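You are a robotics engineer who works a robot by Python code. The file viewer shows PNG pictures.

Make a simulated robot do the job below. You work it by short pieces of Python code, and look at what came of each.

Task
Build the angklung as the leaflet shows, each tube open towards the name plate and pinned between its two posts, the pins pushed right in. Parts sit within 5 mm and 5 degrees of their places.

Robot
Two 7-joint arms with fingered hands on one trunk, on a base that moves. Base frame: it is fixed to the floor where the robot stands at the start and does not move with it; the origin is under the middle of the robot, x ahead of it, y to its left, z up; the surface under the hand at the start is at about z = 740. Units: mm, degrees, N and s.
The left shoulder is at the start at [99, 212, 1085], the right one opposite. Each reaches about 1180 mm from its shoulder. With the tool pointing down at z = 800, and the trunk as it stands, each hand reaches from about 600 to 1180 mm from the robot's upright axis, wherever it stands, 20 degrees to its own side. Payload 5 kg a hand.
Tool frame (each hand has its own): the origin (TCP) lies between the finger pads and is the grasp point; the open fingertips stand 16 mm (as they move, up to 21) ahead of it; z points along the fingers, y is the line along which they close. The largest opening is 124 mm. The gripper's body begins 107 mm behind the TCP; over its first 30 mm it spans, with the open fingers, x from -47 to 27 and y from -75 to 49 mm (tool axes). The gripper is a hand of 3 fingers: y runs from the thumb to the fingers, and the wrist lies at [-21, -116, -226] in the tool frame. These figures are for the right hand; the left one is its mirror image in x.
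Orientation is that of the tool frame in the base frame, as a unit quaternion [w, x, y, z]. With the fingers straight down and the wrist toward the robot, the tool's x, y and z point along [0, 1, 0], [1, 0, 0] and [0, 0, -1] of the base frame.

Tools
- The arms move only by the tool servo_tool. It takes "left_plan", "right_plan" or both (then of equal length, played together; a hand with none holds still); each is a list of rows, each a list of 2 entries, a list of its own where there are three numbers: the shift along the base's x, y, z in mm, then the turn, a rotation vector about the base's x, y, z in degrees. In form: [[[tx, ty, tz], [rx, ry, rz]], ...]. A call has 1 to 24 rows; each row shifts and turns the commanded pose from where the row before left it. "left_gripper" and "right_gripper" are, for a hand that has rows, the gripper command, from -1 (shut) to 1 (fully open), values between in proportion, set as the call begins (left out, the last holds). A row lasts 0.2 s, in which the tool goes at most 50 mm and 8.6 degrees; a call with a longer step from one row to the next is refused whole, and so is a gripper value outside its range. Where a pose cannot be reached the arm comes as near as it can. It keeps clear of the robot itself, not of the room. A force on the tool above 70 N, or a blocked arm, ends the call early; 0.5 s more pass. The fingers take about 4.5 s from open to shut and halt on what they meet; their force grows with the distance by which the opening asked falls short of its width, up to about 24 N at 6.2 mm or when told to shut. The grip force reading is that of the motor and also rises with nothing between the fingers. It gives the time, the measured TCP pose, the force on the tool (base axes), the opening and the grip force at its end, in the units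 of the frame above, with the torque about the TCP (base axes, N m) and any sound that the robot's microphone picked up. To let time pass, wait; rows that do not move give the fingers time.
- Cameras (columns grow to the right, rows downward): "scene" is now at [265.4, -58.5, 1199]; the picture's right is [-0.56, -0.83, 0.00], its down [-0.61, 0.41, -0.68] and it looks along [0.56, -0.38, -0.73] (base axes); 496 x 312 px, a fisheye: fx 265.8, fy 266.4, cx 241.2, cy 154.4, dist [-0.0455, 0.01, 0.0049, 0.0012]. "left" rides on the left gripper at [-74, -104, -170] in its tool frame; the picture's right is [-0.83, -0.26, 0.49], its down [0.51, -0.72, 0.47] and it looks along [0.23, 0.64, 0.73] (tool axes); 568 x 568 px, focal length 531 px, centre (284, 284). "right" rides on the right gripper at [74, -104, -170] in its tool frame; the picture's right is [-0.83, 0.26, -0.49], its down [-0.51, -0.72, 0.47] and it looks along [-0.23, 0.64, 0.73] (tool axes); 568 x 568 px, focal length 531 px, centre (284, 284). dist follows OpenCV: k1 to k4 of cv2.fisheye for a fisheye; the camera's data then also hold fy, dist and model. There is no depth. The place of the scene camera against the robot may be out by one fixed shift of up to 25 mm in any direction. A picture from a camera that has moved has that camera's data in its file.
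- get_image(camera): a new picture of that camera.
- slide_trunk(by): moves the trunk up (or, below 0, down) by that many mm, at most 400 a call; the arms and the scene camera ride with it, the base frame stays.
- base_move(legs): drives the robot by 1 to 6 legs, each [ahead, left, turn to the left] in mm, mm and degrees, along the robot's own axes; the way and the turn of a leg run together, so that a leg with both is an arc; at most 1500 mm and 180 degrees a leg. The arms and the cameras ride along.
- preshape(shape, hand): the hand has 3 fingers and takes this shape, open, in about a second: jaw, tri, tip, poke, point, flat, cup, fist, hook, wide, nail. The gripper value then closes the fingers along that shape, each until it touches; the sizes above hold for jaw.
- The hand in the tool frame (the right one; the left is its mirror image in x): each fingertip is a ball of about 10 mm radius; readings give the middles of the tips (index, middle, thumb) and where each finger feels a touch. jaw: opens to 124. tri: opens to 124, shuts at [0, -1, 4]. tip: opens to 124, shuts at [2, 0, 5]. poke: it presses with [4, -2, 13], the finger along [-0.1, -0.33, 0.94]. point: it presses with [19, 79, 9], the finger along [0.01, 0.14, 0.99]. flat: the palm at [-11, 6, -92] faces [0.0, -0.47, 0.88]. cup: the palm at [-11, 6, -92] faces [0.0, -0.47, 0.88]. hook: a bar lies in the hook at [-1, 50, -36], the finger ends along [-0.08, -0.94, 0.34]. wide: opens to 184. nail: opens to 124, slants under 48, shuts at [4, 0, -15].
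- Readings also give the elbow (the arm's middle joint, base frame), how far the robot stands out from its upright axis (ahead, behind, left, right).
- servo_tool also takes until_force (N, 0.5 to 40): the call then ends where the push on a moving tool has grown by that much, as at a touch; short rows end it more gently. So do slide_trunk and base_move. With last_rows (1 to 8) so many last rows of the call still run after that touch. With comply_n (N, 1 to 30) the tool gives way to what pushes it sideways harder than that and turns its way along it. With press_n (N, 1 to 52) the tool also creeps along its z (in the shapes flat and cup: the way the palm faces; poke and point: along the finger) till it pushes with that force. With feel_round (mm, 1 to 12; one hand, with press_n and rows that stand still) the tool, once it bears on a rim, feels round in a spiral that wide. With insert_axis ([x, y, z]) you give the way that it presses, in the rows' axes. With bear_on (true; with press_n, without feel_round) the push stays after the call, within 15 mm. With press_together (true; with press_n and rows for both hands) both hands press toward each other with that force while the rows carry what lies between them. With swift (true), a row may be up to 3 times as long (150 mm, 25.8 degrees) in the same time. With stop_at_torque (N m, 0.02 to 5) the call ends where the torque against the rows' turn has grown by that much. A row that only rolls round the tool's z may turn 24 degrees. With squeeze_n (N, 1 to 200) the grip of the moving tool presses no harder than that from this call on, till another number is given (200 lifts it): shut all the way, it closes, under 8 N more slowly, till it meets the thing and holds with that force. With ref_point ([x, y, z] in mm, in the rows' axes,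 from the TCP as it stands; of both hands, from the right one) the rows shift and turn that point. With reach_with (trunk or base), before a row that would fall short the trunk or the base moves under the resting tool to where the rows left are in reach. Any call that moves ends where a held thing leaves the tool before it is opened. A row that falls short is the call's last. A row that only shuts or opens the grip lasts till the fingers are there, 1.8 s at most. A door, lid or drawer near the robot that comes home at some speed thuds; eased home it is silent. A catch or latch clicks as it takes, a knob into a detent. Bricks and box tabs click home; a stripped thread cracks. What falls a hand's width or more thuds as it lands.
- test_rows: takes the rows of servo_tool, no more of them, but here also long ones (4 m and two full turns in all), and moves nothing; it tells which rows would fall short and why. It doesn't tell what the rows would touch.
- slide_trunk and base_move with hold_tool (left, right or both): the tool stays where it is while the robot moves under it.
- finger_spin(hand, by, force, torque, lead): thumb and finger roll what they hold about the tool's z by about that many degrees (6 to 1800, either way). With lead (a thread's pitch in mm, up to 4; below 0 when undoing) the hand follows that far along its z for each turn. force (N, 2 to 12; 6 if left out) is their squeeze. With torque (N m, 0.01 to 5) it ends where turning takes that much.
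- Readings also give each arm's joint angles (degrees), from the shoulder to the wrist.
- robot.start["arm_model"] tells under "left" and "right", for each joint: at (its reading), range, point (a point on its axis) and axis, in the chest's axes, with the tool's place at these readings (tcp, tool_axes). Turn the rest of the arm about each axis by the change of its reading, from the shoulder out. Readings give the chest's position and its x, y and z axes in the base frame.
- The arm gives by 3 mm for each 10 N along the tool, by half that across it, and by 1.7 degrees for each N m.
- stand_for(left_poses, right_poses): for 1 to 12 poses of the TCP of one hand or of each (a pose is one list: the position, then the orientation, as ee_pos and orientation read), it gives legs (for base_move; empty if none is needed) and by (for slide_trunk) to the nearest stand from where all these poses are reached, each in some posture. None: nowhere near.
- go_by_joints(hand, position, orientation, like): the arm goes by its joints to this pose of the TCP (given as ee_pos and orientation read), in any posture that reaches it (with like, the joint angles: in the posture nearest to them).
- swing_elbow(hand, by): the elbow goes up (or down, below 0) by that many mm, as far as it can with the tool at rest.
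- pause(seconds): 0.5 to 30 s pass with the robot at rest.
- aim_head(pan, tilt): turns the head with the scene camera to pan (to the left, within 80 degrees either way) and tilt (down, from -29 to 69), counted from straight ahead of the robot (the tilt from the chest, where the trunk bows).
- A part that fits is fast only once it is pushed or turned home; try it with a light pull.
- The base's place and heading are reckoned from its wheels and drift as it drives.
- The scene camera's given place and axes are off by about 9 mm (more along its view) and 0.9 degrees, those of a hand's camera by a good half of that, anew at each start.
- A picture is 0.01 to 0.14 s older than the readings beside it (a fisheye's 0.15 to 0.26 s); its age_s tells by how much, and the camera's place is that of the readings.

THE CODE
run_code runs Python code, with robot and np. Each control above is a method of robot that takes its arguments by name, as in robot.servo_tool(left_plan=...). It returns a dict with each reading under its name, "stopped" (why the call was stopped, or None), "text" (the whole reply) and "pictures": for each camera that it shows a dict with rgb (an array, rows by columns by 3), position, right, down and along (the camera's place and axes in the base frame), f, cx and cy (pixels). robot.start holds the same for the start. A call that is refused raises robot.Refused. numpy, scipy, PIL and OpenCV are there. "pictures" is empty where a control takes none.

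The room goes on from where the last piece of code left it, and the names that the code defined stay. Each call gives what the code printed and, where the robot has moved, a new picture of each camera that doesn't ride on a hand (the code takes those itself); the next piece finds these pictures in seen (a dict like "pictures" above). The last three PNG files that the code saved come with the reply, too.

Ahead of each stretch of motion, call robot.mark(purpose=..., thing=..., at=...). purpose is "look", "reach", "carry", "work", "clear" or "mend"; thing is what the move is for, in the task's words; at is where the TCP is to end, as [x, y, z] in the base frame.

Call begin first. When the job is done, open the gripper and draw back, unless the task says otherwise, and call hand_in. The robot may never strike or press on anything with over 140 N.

Request:
begin()

```text
The code runs in /workdir/runs/start0.
clock: 0.0
left_ee_pos: [699.7, -24.1, 1074.7]
left_orientation: [0.0, 0.707, 0.707, 0.0]
left_wrist_force: [0.1, 0.5, 0.7]
left_moment: [-0.01, 0.0, 0.0]
left_grip_width: 123.4
left_gripper_force: 0.0
left_shape: jaw
left_fingertips: [[-9.5, 71.3, 3.9], [16.7, 72.5, 5.5], [-0.2, -72.2, 1.8]]
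left_joint angles: [120.7, 22.8, -55.4, 112.3, 56.6, -115.2, 69.7]
left_elbow: [552.0, 371.2, 1060.4]
right_ee_pos: [507.1, -652.2, 1002.2]
right_orientation: [0.0, 0.707, 0.707, 0.001]
right_wrist_force: [-0.4, 0.2, 0.6]
right_moment: [0.04, 0.01, 0.0]
right_grip_width: 123.8
right_gripper_force: 0.1
right_shape: jaw
right_fingertips: [[8.3, 70.3, 4.2], [-15.6, 71.7, 5.4], [0.3, -71.4, 2.0]]
right_joint angles: [45.1, 146.7, -47.0, 113.7, 2.0, 23.8, 123.0]
right_elbow: [65.8, -494.2, 1471.3]
trunk travel left (down, up): [-274.0, 290.0]
robot x, y, heading: [0.9, 1.1, 0.2]
stands out: [796.0, 297.0, 457.0, 745.0]
chest position: [83.3, -0.2, 1096.4]
chest axes: [[0.8067, 0.0, -0.5909], [0.0, 1.0, 0.0], [0.5909, 0.0, 0.8067]]
head pan, tilt: [-33.9, 47.3]
at 0 s; pictures: scene
```

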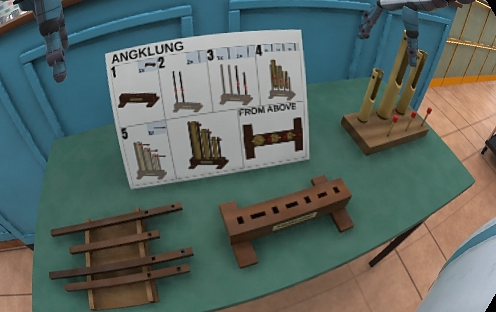

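```python
import cv2, json
from PIL import Image
print(robot.start.keys())
for k,v in robot.start.items():
    if k not in('pictures','text'): print(k,v)
def save(p,name,s=1):
    im=Image.fromarray(p['rgb'])
    if s!=1: im=im.resize((int(im.width*s),int(im.height*s)),Image.LANCZOS)
    im.save(name)
r=robot.get_image(camera='scene'); print(r.keys() if isinstance(r,dict) else type(r))
print({k:v for k,v in r['pictures']['scene'].items() if k!='rgb'})
S0=r['pictures']['scene']
save(S0,'s0.png',3)
L0=robot.get_image(camera='left')['pictures']['left']; R0=robot.get_image(camera='right')['pictures']['right']
save(L0,'l0.png',1.5);save(R0,'r0.png',1.5)
print({k:v for k,v in L0.items() if k!='rgb'})
```

```text
dict_keys(['stopped', 'text', 'clock', 'left_ee_pos', 'left_orientation', 'left_wrist_force', 'left_moment', 'left_grip_width', 'left_gripper_force', 'left_shape', 'left_fingertips', 'left_joint angles', 'left_elbow', 'right_ee_pos', 'right_orientation', 'right_wrist_force', 'right_moment', 'right_grip_width', 'right_gripper_force', 'right_shape', 'right_fingertips', 'right_joint angles', 'right_elbow', 'trunk travel left (down, up)', 'robot x, y, heading', 'stands out', 'chest position', 'chest axes', 'head pan, tilt', 'pictures', 'arm_model'])
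stopped None
clock 0.0
left_ee_pos [699.7, -24.1, 1074.7]
left_orientation [0.0, 0.707, 0.707, 0.0]
left_wrist_force [0.1, 0.5, 0.7]
left_moment [-0.01, 0.0, 0.0]
left_grip_width 123.4
left_gripper_force 0.0
left_shape jaw
left_fingertips [[-9.5, 71.3, 3.9], [16.7, 72.5, 5.5], [-0.2, -72.2, 1.8]]
left_joint angles [120.7, 22.8, -55.4, 112.3, 56.6, -115.2, 69.7]
left_elbow [552.0, 371.2, 1060.4]
right_ee_pos [507.1, -652.2, 1002.2]
right_orientation [0.0, 0.707, 0.707, 0.001]
right_wrist_force [-0.4, 0.2, 0.6]
right_moment [0.04, 0.01, 0.0]
right_grip_width 123.8
right_gripper_force 0.1
right_shape jaw
right_fingertips [[8.3, 70.3, 4.2], [-15.6, 71.7, 5.4], [0.3, -71.4, 2.0]]
right_joint angles [45.1, 146.7, -47.0, 113.7, 2.0, 23.8, 123.0]
right_elbow [65.8, -494.2, 1471.3]
trunk travel left (down, up) [-274.0, 290.0]
robot x, y, heading [0.9, 1.1, 0.2]
stands out [796.0, 297.0, 457.0, 745.0]
chest position [83.3, -0.2, 1096.4]
chest axes [[0.8067, 0.0, -0.5909], [0.0, 1.0, 0.0], [0.5909, 0.0, 0.8067]]
head pan, tilt [-33.9, 47.3]
arm_model {'left': {'at': [120.74, 22.79, -55.36, 112.33, 56.59, -115.17, 69.68], 'range': [[-66.0, 170.0], [-23.0, 147.0], [-147.0, 147.0], [2.0, 144.0], [-164.0, 164.0], [-115.0, 115.0], [-172.0, 172.0]], 'point': [[20.0, 127.9, 0.0], [20.0, 211.7, 0.0], [133.7, 267.3, 67.6], [398.5, 369.8, 248.8], [379.8, 252.4, 333.2], [284.8, -2.5, 460.5], [337.5, -2.5, 444.6]], 'axis': [[0.0, -1.0, 0.0], [-0.5111, 0.0, 0.8595], [-0.7924, -0.3874, -0.4712], [0.6098, -0.5241, -0.5945], [0.3164, 0.8488, -0.4237], [-0.2707, -0.3472, -0.8978], [-0.9574, -0.0001, 0.2887]], 'slides': [False, False, False, False, False, False, False], 'tcp': [511.5, -23.8, 346.9], 'tool_axes': [[-0.0001, 1.0, 0.0001], [0.8068, 0.0, 0.5909], [0.5909, 0.0001, -0.8068]]}, 'right': {'at':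 [45.11, 146.68, -46.95, 113.69, 1.96, 23.79, 123.0], 'range': [[-66.0, 170.0], [-23.0, 147.0], [-147.0, 147.0], [2.0, 144.0], [-164.0, 164.0], [-115.0, 115.0], [-172.0, 172.0]], 'point': [[20.0, -128.0, 0.0], [20.0, -211.7, 0.0], [-65.0, -290.6, 84.6], [-235.7, -496.5, 289.3], [-111.4, -571.2, 304.0], [170.8, -672.8, 287.9], [223.4, -672.8, 272.1]], 'axis': [[0.0, -1.0, 0.0], [-0.7057, 0.0, -0.7085], [-0.592, -0.5494, 0.5897], [0.25, 0.5704, 0.7824], [0.9395, -0.3384, -0.0536], [0.2419, 0.5444, 0.8032], [0.9575, 0.0, -0.2884]], 'slides': [False, False, False, False, False, False, False], 'tcp': [397.5, -651.4, 174.5], 'tool_axes': [[0.0001, 1.0, 0.0003], [0.8065, -0.0003, 0.5912], [0.5912, 0.0002, -0.8065]]}}
dict_keys(['stopped', 'text', 'taken', 'pictures'])
{'position': array([ 265.4,  -58.5, 1199. ]), 'right': array([-0.5576, -0.8301,  0.    ]), 'down': array([-0.61  ,  0.4098, -0.6782]), 'along': array([ 0.563 , -0.3782, -0.7349]), 'f': 265.8, 'cx': 241.2, 'cy': 154.4, 'fy': 266.4, 'dist': array([-0.0455,  0.01  ,  0.0049,  0.0012]), 'model': 'fisheye', 'age_s': 0.19}
{'position': array([ 597.7,  -97.7, 1245.2]), 'right': array([-0.2603, -0.8312, -0.4913]), 'down': array([-0.7218,  0.5055, -0.4728]), 'along': array([ 0.6413,  0.2316, -0.7314]), 'f': 531.4, 'cx': 284.0, 'cy': 284.0, 'age_s': 0.024}
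at 0 s; pictures: s0.png, l0.png, r0.png
```

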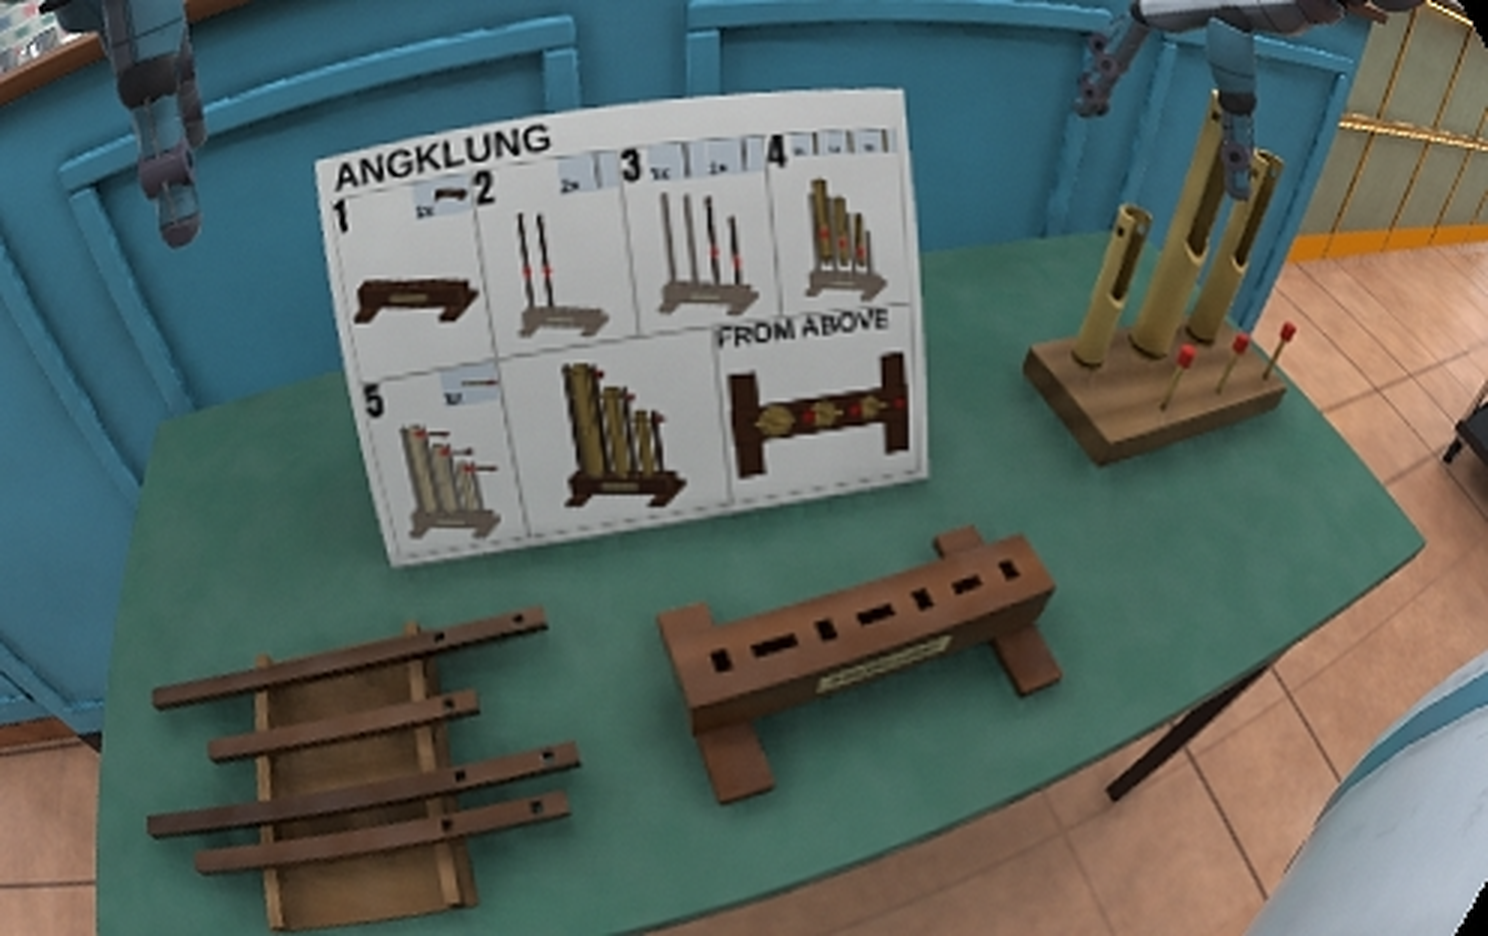

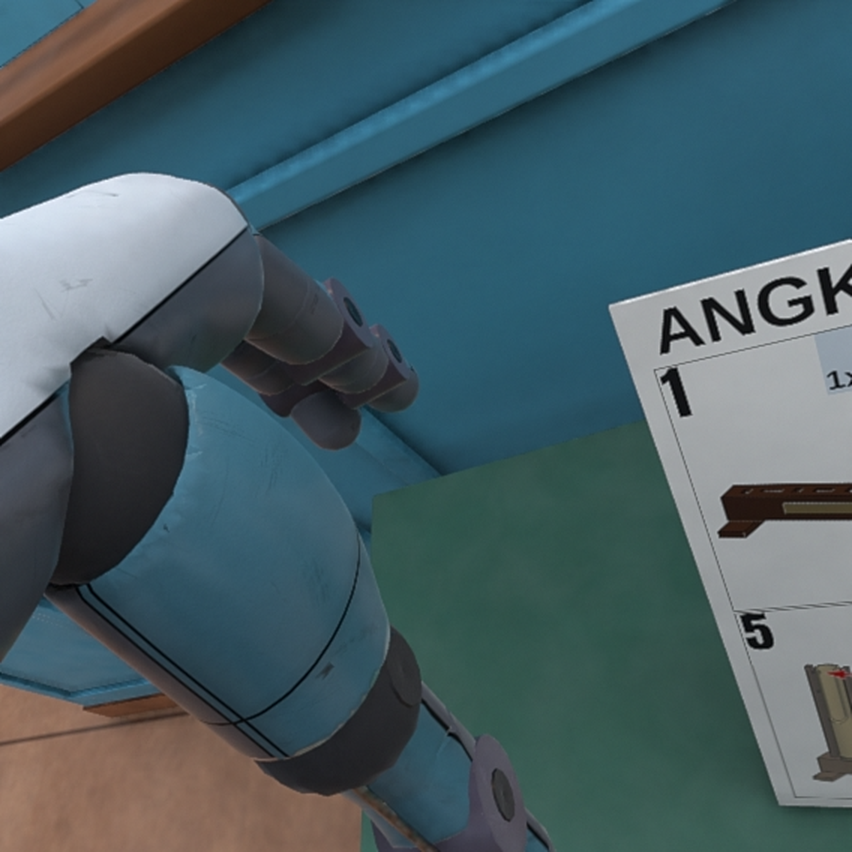

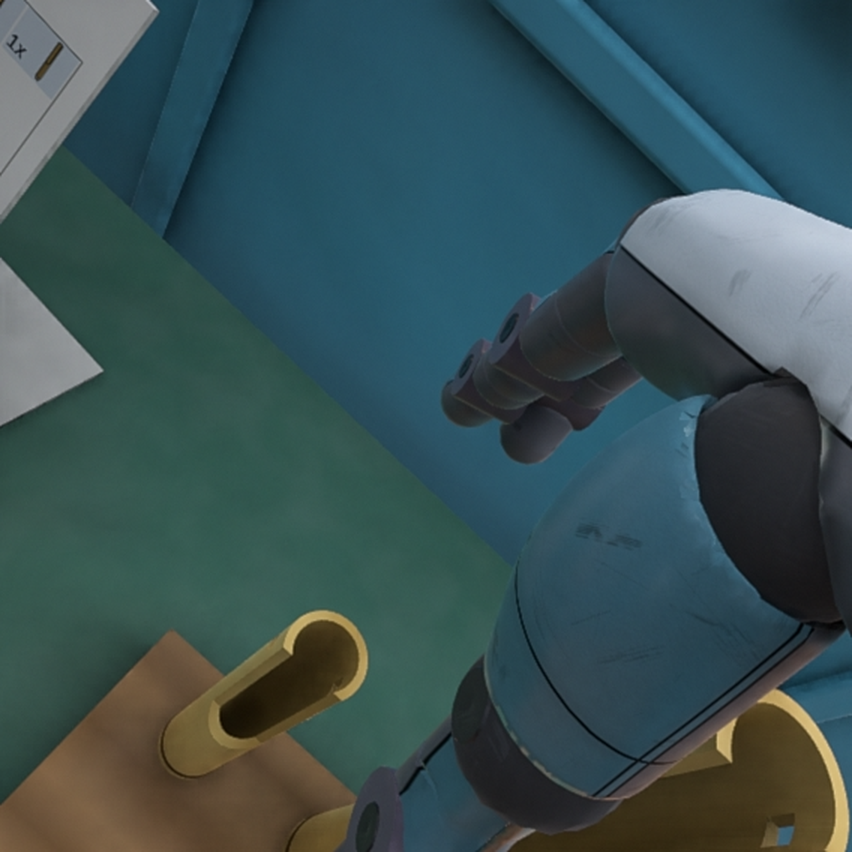

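```python
from scipy.spatial.transform import Rotation as Rot
np.set_printoptions(precision=2,suppress=True,linewidth=160)
def camR(p): return np.stack([p['right'],p['down'],p['along']],1).astype(float)
def ray(p,u,v):
    if p.get('model')=='fisheye':
        K=np.array([[p['f'],0,p['cx']],[0,p['fy'],p['cy']],[0,0,1]])
        q=cv2.fisheye.undistortPoints(np.array([[[u,v]]],float),K,np.array(p['dist'],float))[0,0]
    else: q=[(u-p['cx'])/p['f'],(v-p['cy'])/p['f']]
    d=camR(p)@np.array([q[0],q[1],1.]); return np.array(p['position'],float),d/np.linalg.norm(d)
def atz(p,u,v,z):
    o,d=ray(p,u,v); return o+d*(z-o[2])/d[2]
def proj(p,X):
    X=np.atleast_2d(np.array(X,float)); c=(X-np.array(p['position']))@camR(p)
    if p.get('model')=='fisheye':
        r=np.hypot(c[:,0],c[:,1]); th=np.arctan2(r,c[:,2]); k=p['dist']
        td=th*(1+k[0]*th**2+k[1]*th**4+k[2]*th**6+k[3]*th**8)
        return np.stack([p['f']*td*c[:,0]/r+p['cx'],p['fy']*td*c[:,1]/r+p['cy']],1)
    return np.stack([p['f']*c[:,0]/c[:,2]+p['cx'],p['f']*c[:,1]/c[:,2]+p['cy']],1)
def tri(obs):
    A=np.zeros((3,3));b=np.zeros(3);rs=[]
    for p,u,v in obs:
        o,d=ray(p,u,v);M=np.eye(3)-np.outer(d,d);A+=M;b+=M@o;rs.append((o,M))
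    X=np.linalg.solve(A,b); return X,np.array([np.linalg.norm(M@(X-o)) for o,M in rs])
def crop(p,x0,y0,x1,y1,name,s=None,grid=10,gain=1.0,pts=None,lines=None):
    im=p['rgb'][y0:y1,x0:x1].astype(float)*gain
    im=np.clip(im,0,255).astype(np.uint8)
    if s is None: s=max(1,int(1200/max(x1-x0,y1-y0)))
    im=cv2.resize(im,None,fx=s,fy=s,interpolation=cv2.INTER_CUBIC)
    im=np.ascontiguousarray(im)
    f=lambda u,v:(int(round((u-x0+.5)*s-.5)),int(round((v-y0+.5)*s-.5)))
    if grid:
        for x in range((x0//grid+1)*grid,x1,grid):
            X=f(x,0)[0]; cv2.line(im,(X,0),(X,8),(255,255,0),1); cv2.putText(im,str(x),(X-12,20),0,0.38,(255,255,0),1)
            for y in range((y0//grid+1)*grid,y1,grid):
                cv2.circle(im,f(x,y),1,(255,255,0),-1)
        for y in range((y0//grid+1)*grid,y1,grid):
            Y=f(0,y)[1]; cv2.line(im,(0,Y),(8,Y),(255,255,0),1); cv2.putText(im,str(y),(10,Y+4),0,0.38,(255,255,0),1)
    if pts is not None:
        for u,v in pts: cv2.drawMarker(im,f(u,v),(255,0,255),cv2.MARKER_CROSS,9,1)
    if lines is not None:
        for ln in lines:
            for a,b in zip(ln[:-1],ln[1:]): cv2.line(im,f(*a),f(*b),(0,255,255),1,cv2.LINE_AA)
    Image.fromarray(im).save(name)
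crop(S0,100,25,315,195,'a.png',grid=0,s=7)
crop(S0,210,165,365,275,'b.png',gain=1.5)
crop(S0,40,195,200,312,'c.png',gain=1.5)
```

```text
at 0 s; pictures: a.png, b.png, c.png
```

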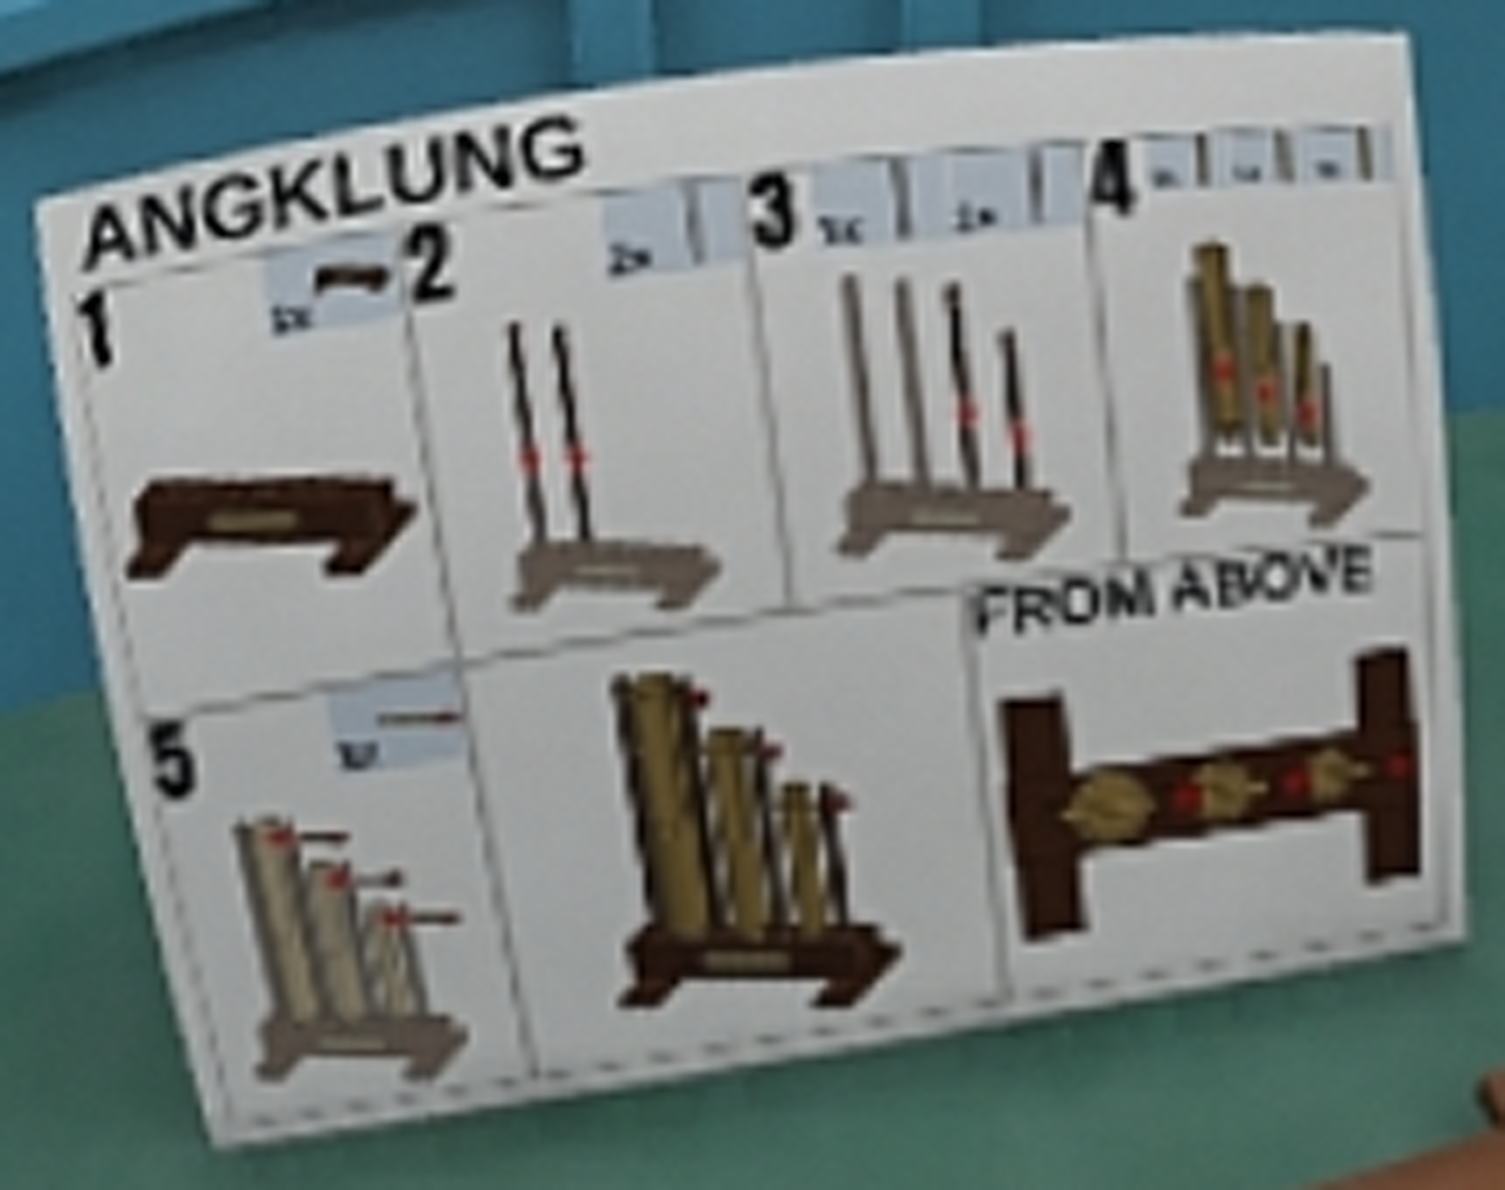

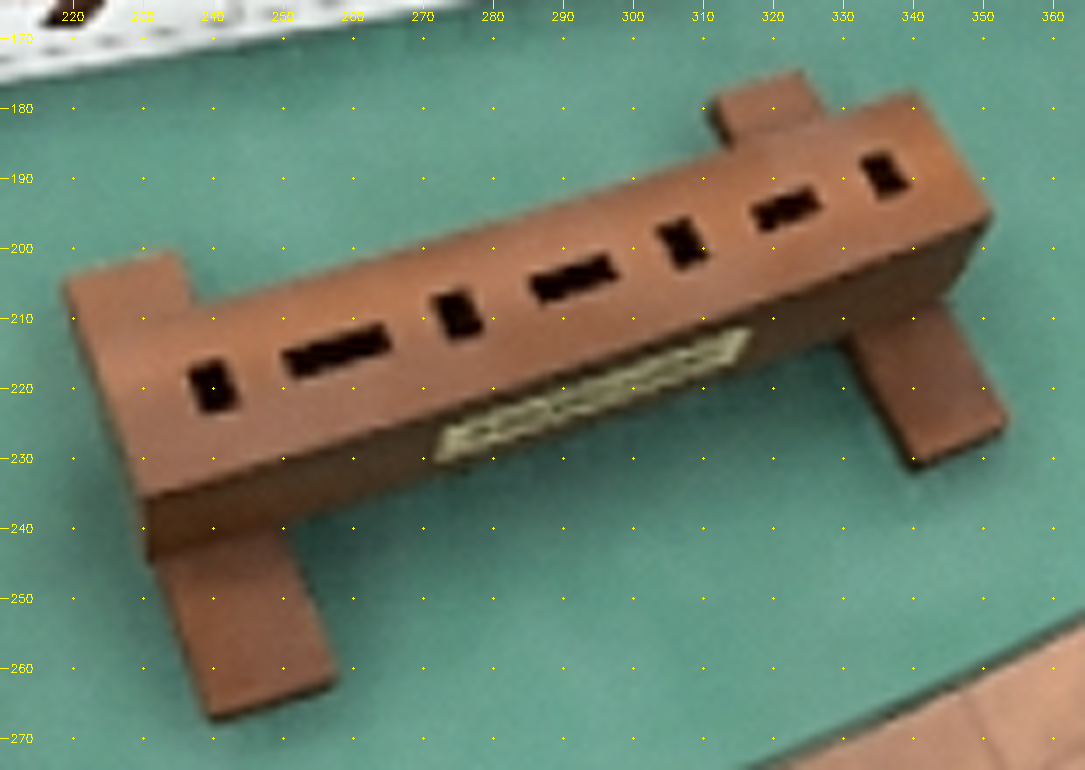

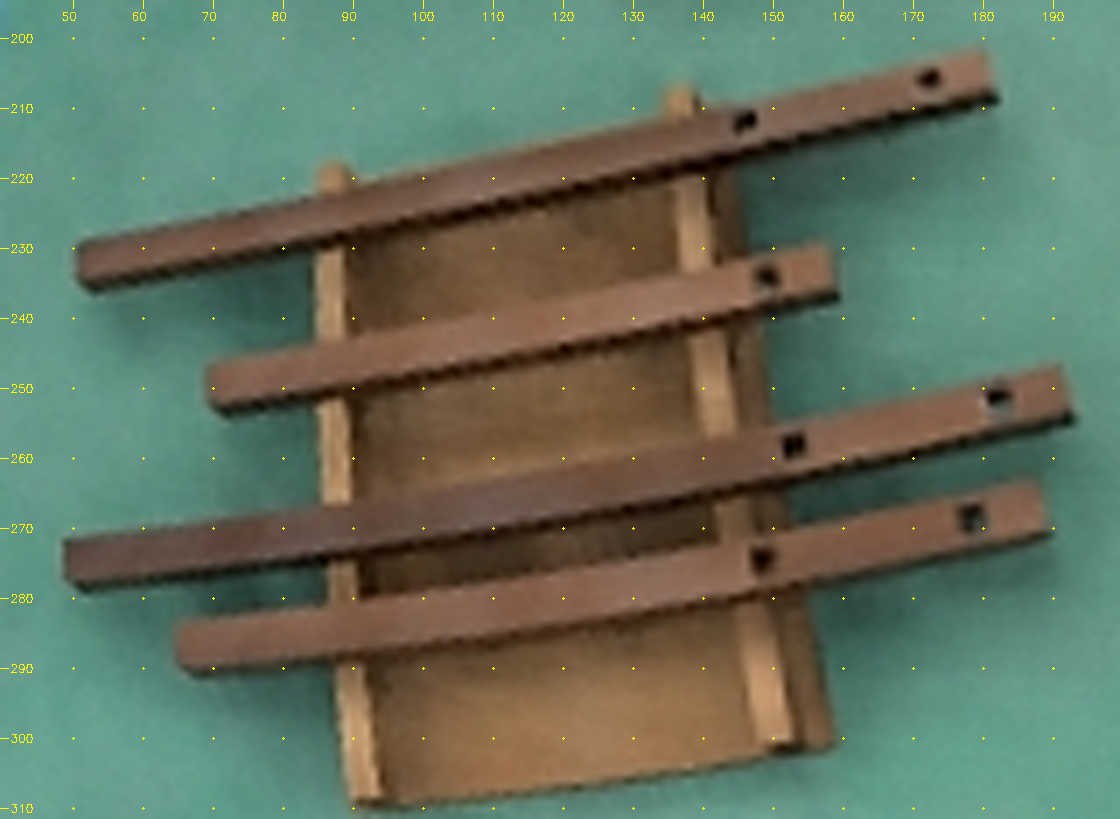

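```python
crop(S0,335,15,445,160,'a.png',gain=1.3)
for n,(u,v,z) in dict(tabNR=(474,181,740),tabFL=(53,141,740),tabFR=(378,78,740),tabL=(33,300,740),tabN=(215,308,740),tabN2=(365,252,740),
   leafL=(131,189,740),leafR=(309,159,740),
   fLN1=(239.5,266.5,750),fLN2=(257.7,261,750),fLF1=(218.5,204.5,750),fRN1=(340.5,230.5,750),fRN2=(353.5,225,750),fRF1=(310.7,178.5,750),fRF2=(324,174.5,750),
   topNL=(230,235.5,785),topNR=(351.3,195,785),topFR=(340,177.3,785),
   h1=(240,219.6,785),h2=(274.8,209.5,785),h3=(307,199.2,785),h4=(335.8,189.4,785),
   pAl=(51,232,780),pAr=(181,204.3,780),pBl=(69.5,250,780),pBr=(158.5,232,780),pCl=(49.5,274.5,780),pCr=(192,250,780),pDl=(65,287,780),pDr=(188.5,266.5,780)).items():
    print(n,atz(S0,u,v,z))
# ortho view
def ortho(p,z,x0,x1,y0,y1,s,name,gain=1.3):
    xs=np.arange(x1,x0,-1/s); ys=np.arange(y1,y0,-1/s)
    X,Y=np.meshgrid(xs,ys,indexing='ij')
    uv=proj(p,np.stack([X.ravel(),Y.ravel(),np.full(X.size,z)],1)).reshape(*X.shape,2).astype(np.float32)
    im=cv2.remap(np.clip(p['rgb']*gain,0,255).astype(np.uint8),uv[...,0],uv[...,1],cv2.INTER_CUBIC)
    for x in range(int(x0//50+1)*50,x1,50):
        cv2.putText(im,str(x),(2,int((x1-x)*s)+4),0,.4,(255,255,0),1)
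        for y in range(int(y0//50+1)*50,y1,50): cv2.circle(im,(int((y1-y)*s),int((x1-x)*s)),1,(255,255,0),-1)
    for y in range(int(y0//50+1)*50,y1,50): cv2.putText(im,str(y),(int((y1-y)*s)-14,12),0,.4,(255,255,0),1)
    Image.fromarray(im).save(name)
ortho(S0,740,150,1100,-950,250,1.1,'b.png')
```

```text
tabNR [ 137.29 -814.45  740.  ]
tabFL [990.4  159.63 740.  ]
tabFR [ 655.5 -965.7  740. ]
tabL [518.07 288.89 740.  ]
tabN [350.81 -62.85 740.  ]
tabN2 [ 266.88 -351.18  740.  ]
leafL [667.41 -30.68 740.  ]
leafR [ 515.11 -419.9   740.  ]
fLN1 [ 391.07 -139.35  750.  ]
fLN2 [ 381.79 -171.66  750.  ]
fLF1 [ 522.37 -176.81  750.  ]
fRN1 [ 334.06 -337.97  750.  ]
fRN2 [ 324.79 -369.16  750.  ]
fRF1 [ 465.67 -375.57  750.  ]
fRF2 [ 455.84 -408.95  750.  ]
topNL [ 437.58 -151.19  785.  ]
topNR [ 369.46 -392.19  785.  ]
topFR [ 415.04 -405.48  785.  ]
h1 [ 454.29 -182.84  785.  ]
h2 [ 435.95 -246.48  785.  ]
h3 [ 417.74 -310.7   785.  ]
h4 [ 399.27 -374.99  785.  ]
pAl [625.01 175.75 780.  ]
pAr [ 543.73 -109.    780.  ]
pBl [563.32 138.95 780.  ]
pBr [512.43 -46.2  780.  ]
pCl [532.29 201.18 780.  ]
pCr [450.6  -82.69 780.  ]
pDl [493.85 171.75 780.  ]
pDr [427.02 -62.71 780.  ]
at 0 s; pictures: a.png, b.png
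```

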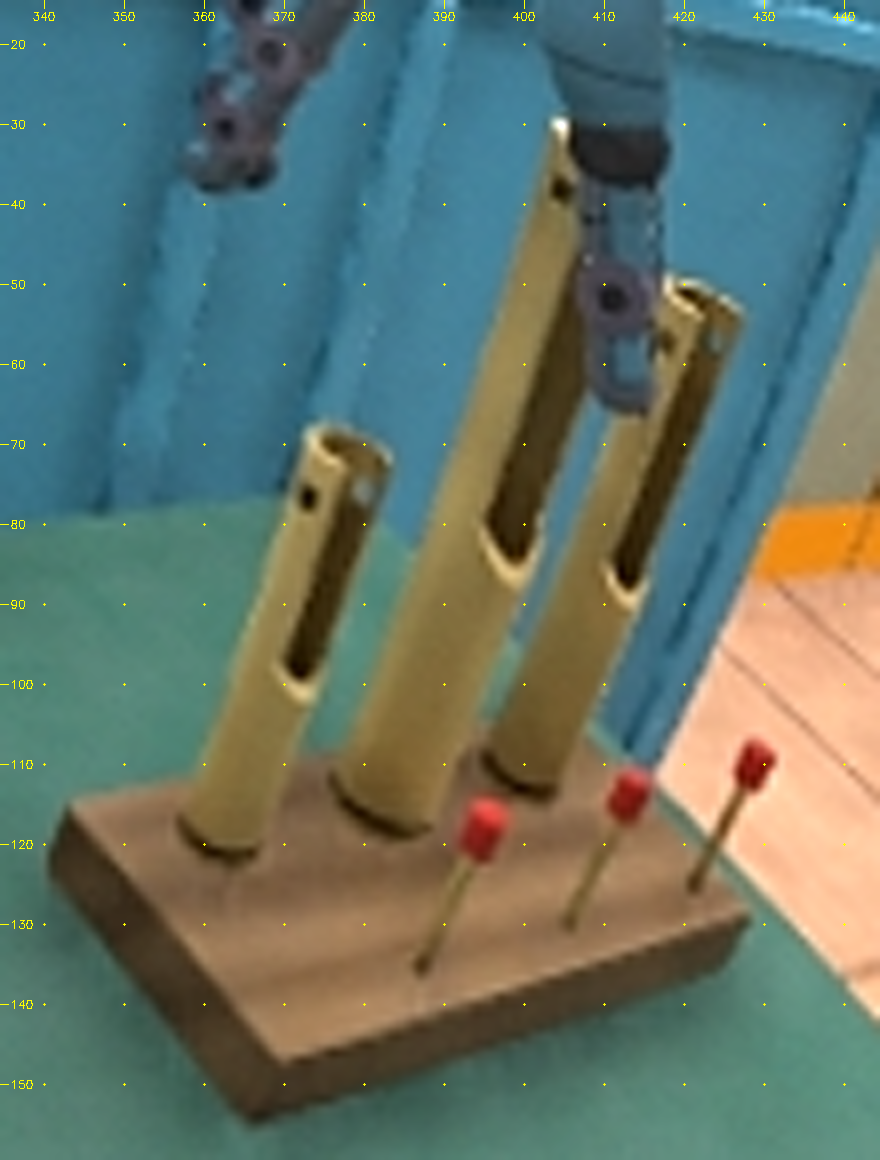

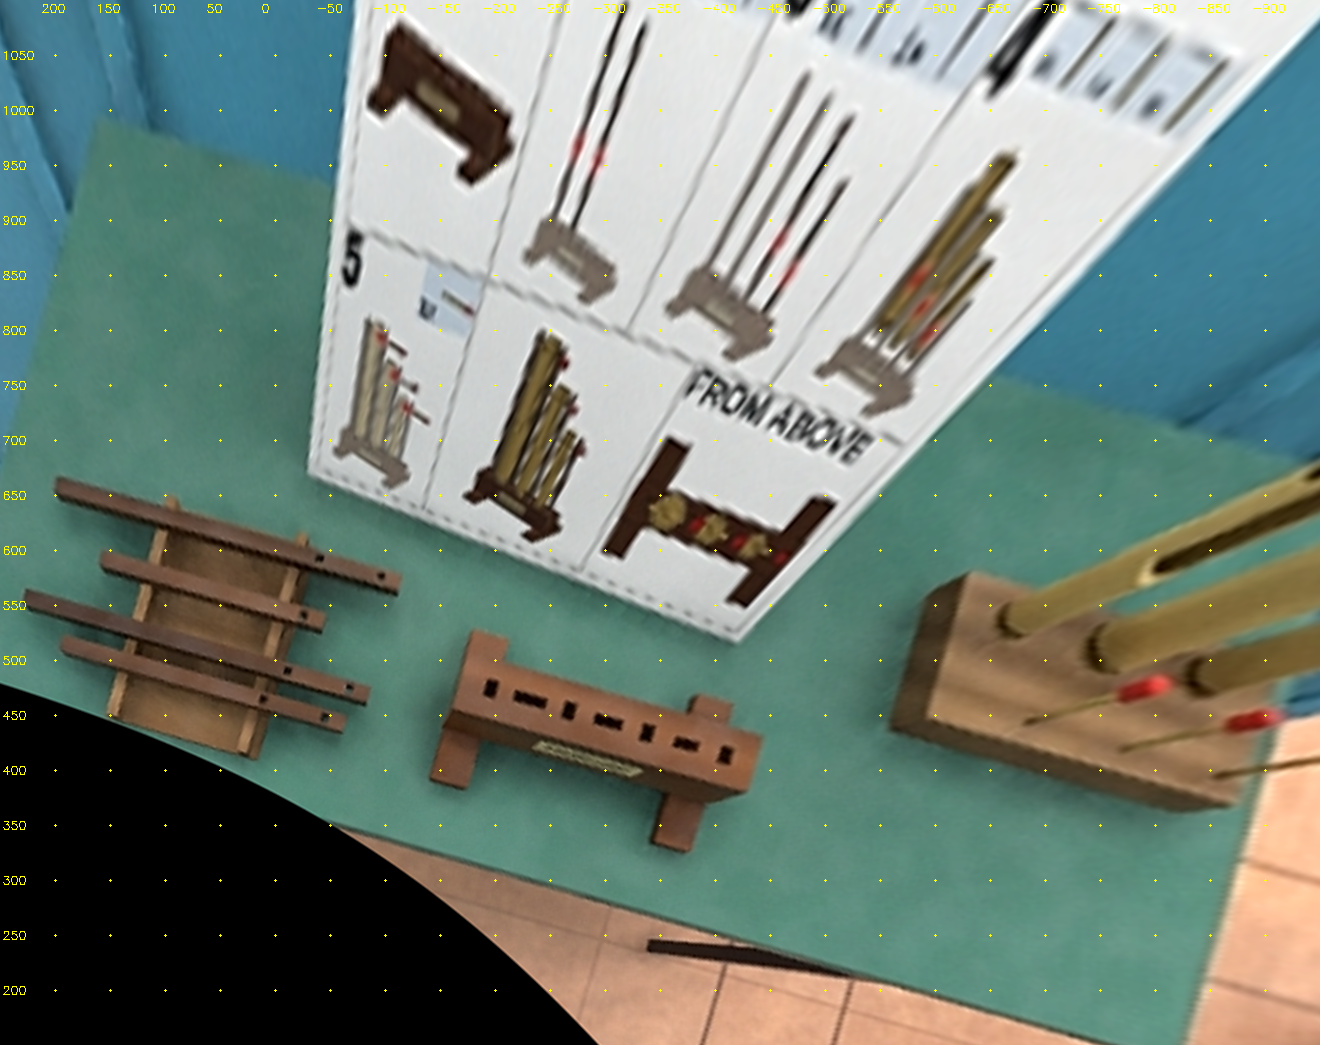

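```python
th=np.radians(-16.0)
N=np.array([np.cos(th),np.sin(th),0]); U=np.array([np.sin(th),-np.cos(th),0]); Z=np.array([0,0,1.])
def W(u,n,z): return u*U+n*N+z*Z
def toW(X): X=np.array(X,float); return np.stack([X@U,X@N,X@Z],-1)
X,e=tri([(S0,105,53),(L0,609/1.5,305/1.5)]);print('leaf TL',toW(X),e)
X,e=tri([(S0,301,29.5),(R0,157/1.5,12/1.5)]);print('leaf TR',toW(X),e)
X,e=tri([(S0,343,115),(R0,172/1.5,631/1.5)]);print('stand FL',toW(X),e)
X,e=tri([(S0,378.2,70),(R0,326/1.5,655/1.5)]);print('small top',toW(X),e)
X,e=tri([(S0,372,102),(R0,228/1.5,748/1.5)]);print('small cut',toW(X),e)
for n,(u,v) in dict(s=(362,118.5),b=(382.5,114),m=(399.5,110.5),p1=(387,135.3),p2=(405.5,130),p3=(421,125.3),NL=(370,147),NR=(428.5,129)).items(): print(n,toW(atz(S0,u,v,770)))
crop(R0,90,390,270,540,'a.png',gain=1.3)
crop(R0,420,440,568,568,'b.png',gain=1.3)
crop(R0,280,170,450,330,'c.png',gain=2)
```

```text
leaf TL [-132.24  814.79  997.69] [11.77 11.77]
leaf TR [289.29 773.8  991.16] [3.5 3.5]
stand FL [439.   714.55 748.85] [7.73 7.73]
small top [484.61 679.6  917.52] [7.51 7.51]
small cut [489.75 667.24 822.38] [9.15 9.15]
s [466.4  673.84 770.  ]
b [552.91 674.06 770.  ]
m [635.59 673.45 770.  ]
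p1 [500.03 593.83 770.  ]
p2 [584.02 593.49 770.  ]
p3 [667.57 593.85 770.  ]
NL [417.1  573.43 770.  ]
NR [686.21 571.9  770.  ]
at 0 s; pictures: a.png, b.png, c.png
```

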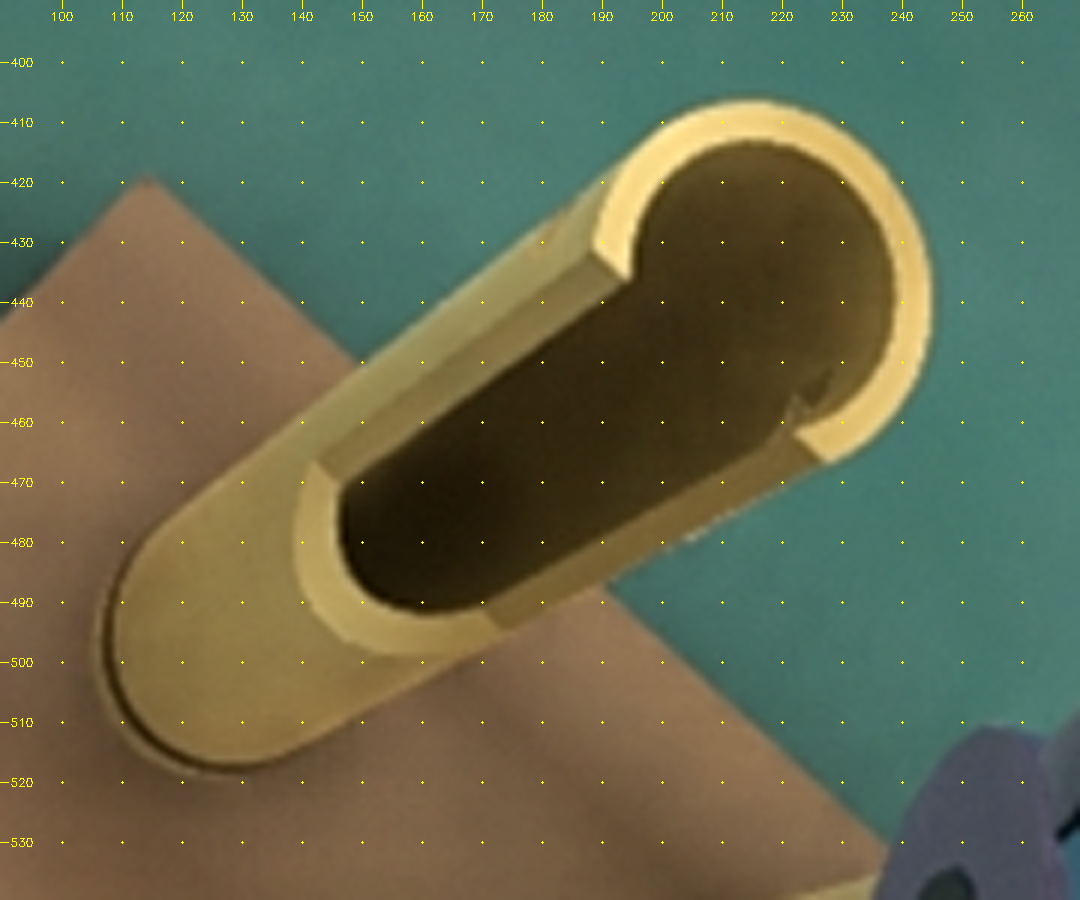

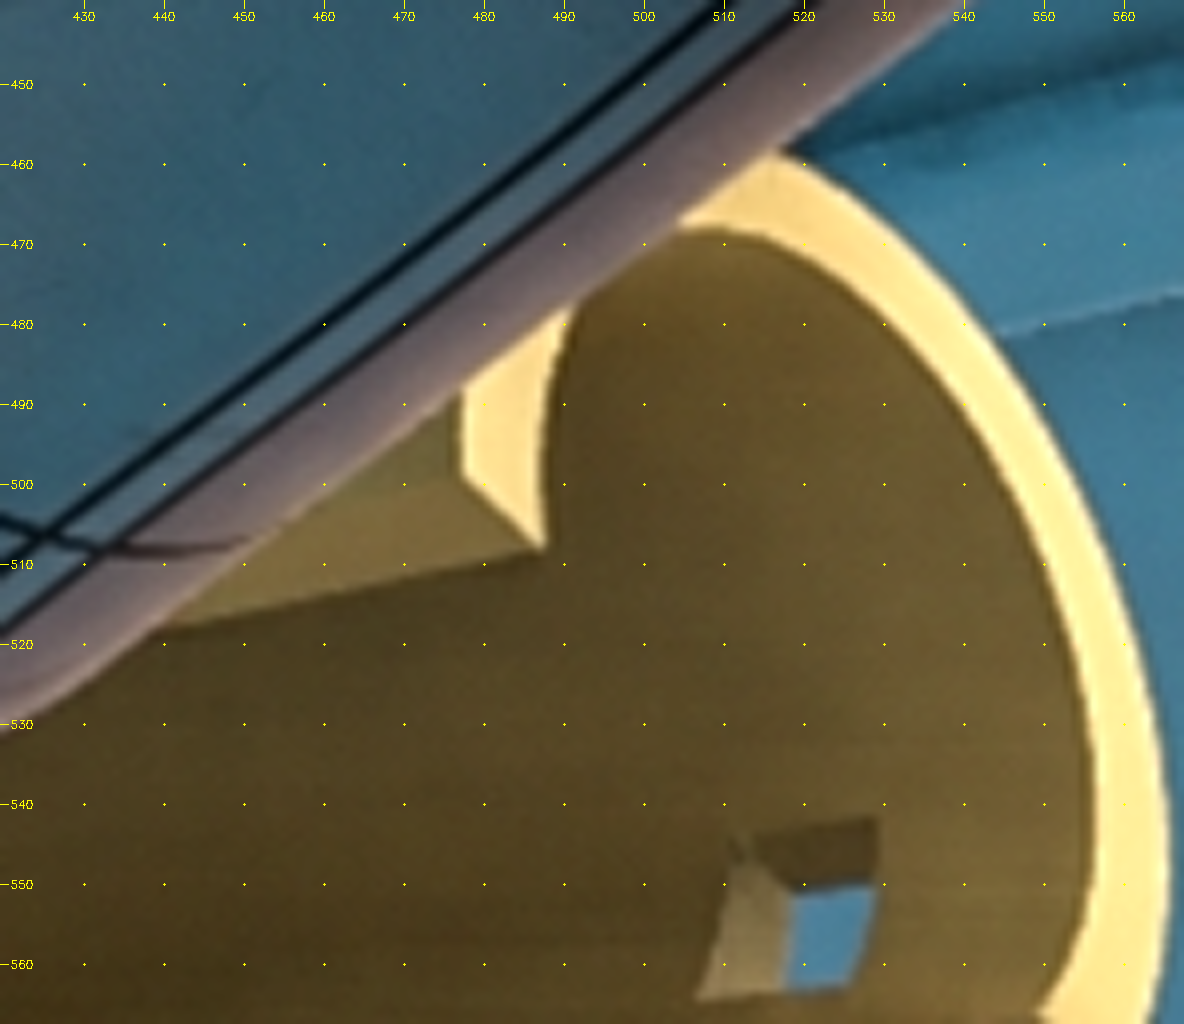

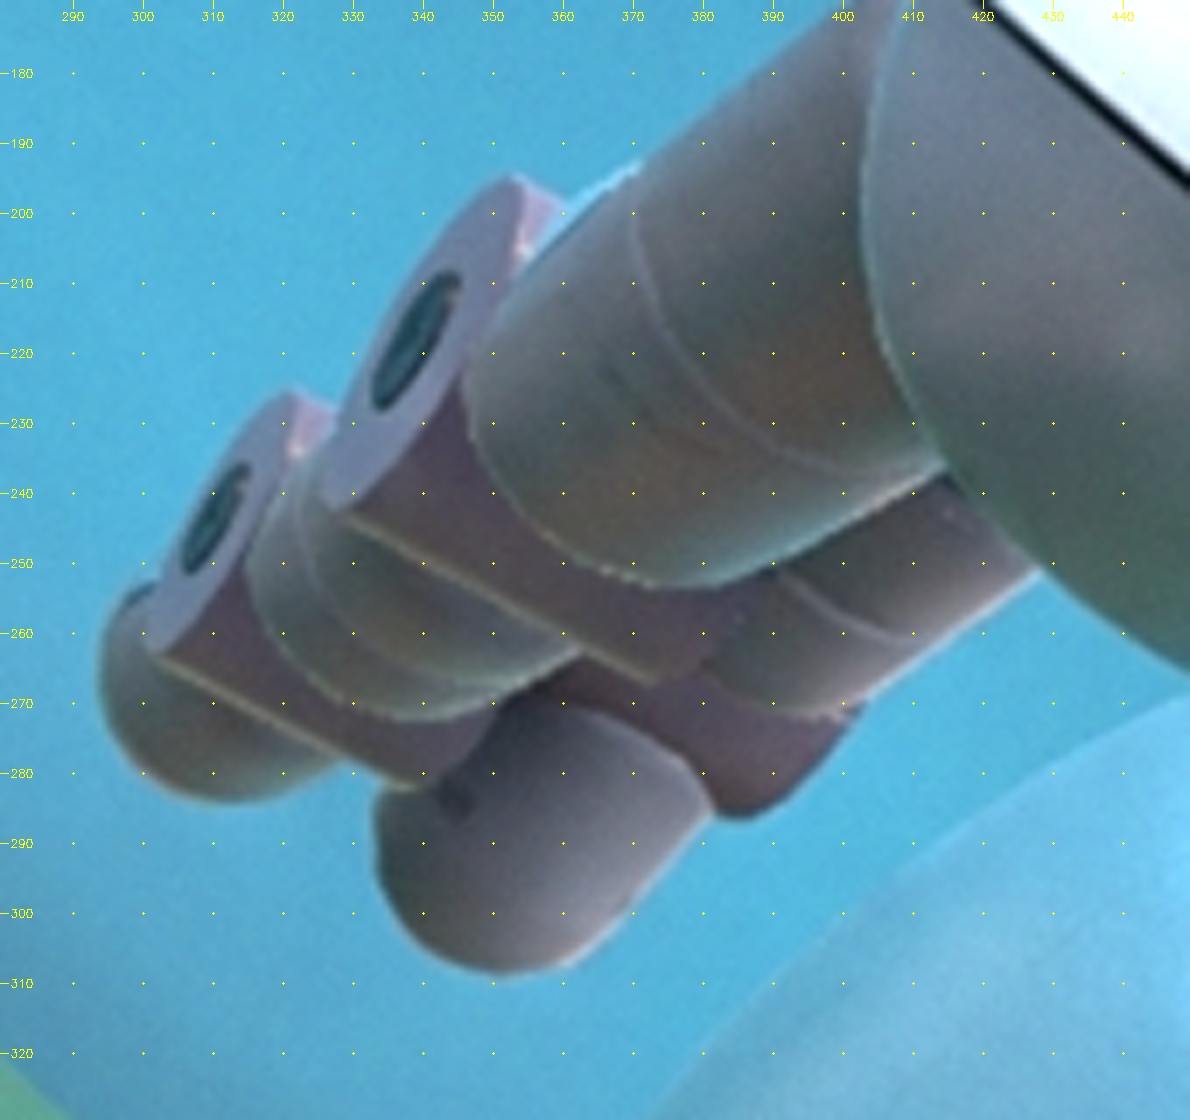

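```python
from scipy.optimize import least_squares
AM=robot.start['arm_model']
def fk(hand,q,full=False):
    m=AM[hand]; R=np.eye(3); t=np.zeros(3); P=[];A=[]
    for i in range(7):
        a=np.array(m['axis'][i]);a=a/np.linalg.norm(a);p=np.array(m['point'][i])
        P.append(R@p+t);A.append(R@a)
        Ri=cv2.Rodrigues(a*np.radians(q[i]-m['at'][i]))[0]
        t=R@(p-Ri@p)+t; R=R@Ri
    X=R@np.array(m['tcp'])+t; T=R@np.array(m['tool_axes']).T
    return (X,T,np.array(P),np.array(A)) if full else (X,T)
st=robot.start
Cp=np.array(st['chest position']);CR=np.array(st['chest axes']).T
for h in('left','right'):
    X,T=fk(h,st[h+'_joint angles']);print(Cp+CR@X,(CR@T).T.round(2).tolist())
def ik(hand,Xc,Tc,q0,iters=60,mid=0.0):
    rg=np.array(AM[hand]['range']);q=np.array(q0,float)
    for it in range(iters):
        X,T,P,A=fk(hand,q,True)
        e=np.r_[(Xc-X),200*Rot.from_matrix(Tc@T.T).as_rotvec()]
        if np.linalg.norm(e)<.3 and (mid==0 or it>25): break
        J=np.vstack([np.cross(A,X-P).T,200*A.T])
        Ji=J.T@np.linalg.inv(J@J.T+100*np.eye(6))
        dq=np.degrees(Ji@e)
        if mid and it<25:
            c=(q-rg.mean(1))/(np.diff(rg,axis=1)[:,0]/2)
            dq+=(np.eye(7)-Ji@J)@(-mid*c**5*20)
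        dq*=min(1,20/np.abs(dq).max())
        q=np.clip(q+dq,rg[:,0],rg[:,1])
    return q,np.linalg.norm(e)
def margin(hand,q):
    rg=np.array(AM[hand]['range']);return np.minimum(q-rg[:,0],rg[:,1]-q).min()
def TR(y,z):
    z=np.array(z,float);z/=np.linalg.norm(z);y=np.array(y,float);y=y-z*(y@z);y/=np.linalg.norm(y);return np.stack([np.cross(y,z),y,z],1)
def quat(T): x,y,z,w=Rot.from_matrix(T).as_quat();return [float(w),float(x),float(y),float(z)]
def q2R(q): return Rot.from_quat([q[1],q[2],q[3],q[0]]).as_matrix()
def cs(a): return np.cos(np.radians(a))
def sn(a): return np.sin(np.radians(a))
poses={'left':{'pickA':(W(-190,552,775),TR(N,-Z)),'pickC':(W(-190,456,775),TR(N,-Z)),'put2':(W(117,487,905),TR(N,U)),'put1':(W(51,487,905),TR(N,U))},
'right':{'pickD':(W(-180,420,775),TR(-N,-Z*cs(30)-U*sn(30))),'pickB':(W(-190,503,775),TR(-N,-Z*cs(30)-U*sn(30))),'put3':(W(184,487,880),TR(N,-U*cs(30)-Z*sn(30))),'put4':(W(250,487,860),TR(N,-U*cs(30)-Z*sn(30))),
'tubeB':(W(560,675,1000),TR(N,-Z)),'tubeM':(W(640,675,950),TR(N,-Z)),'tubeBput':(W(84,487,1030),TR(N,-Z)),'tubeSput':(W(217,487,930),TR(N,-Z)),
'tubeB-':(W(560,675,1000),TR(-N,-Z)),'tubeM-':(W(640,675,950),TR(-N,-Z)),'tubeBput-':(W(84,487,1030),TR(-N,-Z)),
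'pin':(W(500,594,840),TR(N,-Z*cs(30)+U*sn(30))),'pin3':(W(670,594,840),TR(N,-Z*cs(30)+U*sn(30))),'pinput':(W(130,487,1030),TR(N,-U*cs(30)-Z*sn(30))),'pinput3':(W(340,487,930),TR(N,-U*cs(30)-Z*sn(30)))}}
def pl(p): return [float(x) for x in p[0]]+quat(p[1])
for h in poses:
    for k,p in poses[h].items():
        r=robot.stand_for(**{h+'_poses':[pl(p)]}); print(h,k,{a:b for a,b in r.items() if a in('legs','by')} )
print(r)
```

```text
[ 701.04  -23.76 1073.21] [[-0.0, 1.0, 0.0], [1.0, 0.0, -0.0], [-0.0, 0.0, -1.0]]
[ 506.69 -651.74 1002.09] [[0.0, 1.0, 0.0], [1.0, -0.0, -0.0], [-0.0, 0.0, -1.0]]
left pickA {'legs': [], 'by': 0.0}
left pickC {'legs': [], 'by': 100.0}
left put2 {'legs': [], 'by': 0.0}
left put1 {'legs': [], 'by': 0.0}
right pickD {'legs': [], 'by': 0.0}
right pickB {'legs': [], 'by': 0.0}
right put3 {'legs': [], 'by': 100.0}
right put4 {'legs': [], 'by': 0.0}
right tubeB {'legs': [], 'by': 0.0}
right tubeM {'legs': [], 'by': 0.0}
right tubeBput {'legs': [], 'by': -200.0}
right tubeSput {'legs': [[-150.0, 0.0, 0.0]], 'by': 0.0}
right tubeB- {'legs': [], 'by': 0.0}
right tubeM- {'legs': [[0.0, -75.0, 0.0]], 'by': 0.0}
right tubeBput- {'legs': [], 'by': 0.0}
right pin {'legs': [], 'by': 0.0}
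right pin3 {'legs': [], 'by': 0.0}
right pinput {'legs': [[-75.0, 75.0, 0.0]], 'by': 0.0}
right pinput3 {'legs': [], 'by': 0.0}
{'stopped': None, 'text': 'legs: []\nby: 0.0', 'legs': [], 'by': 0.0, 'pictures': {}}
at 0 s; pictures: scene
```

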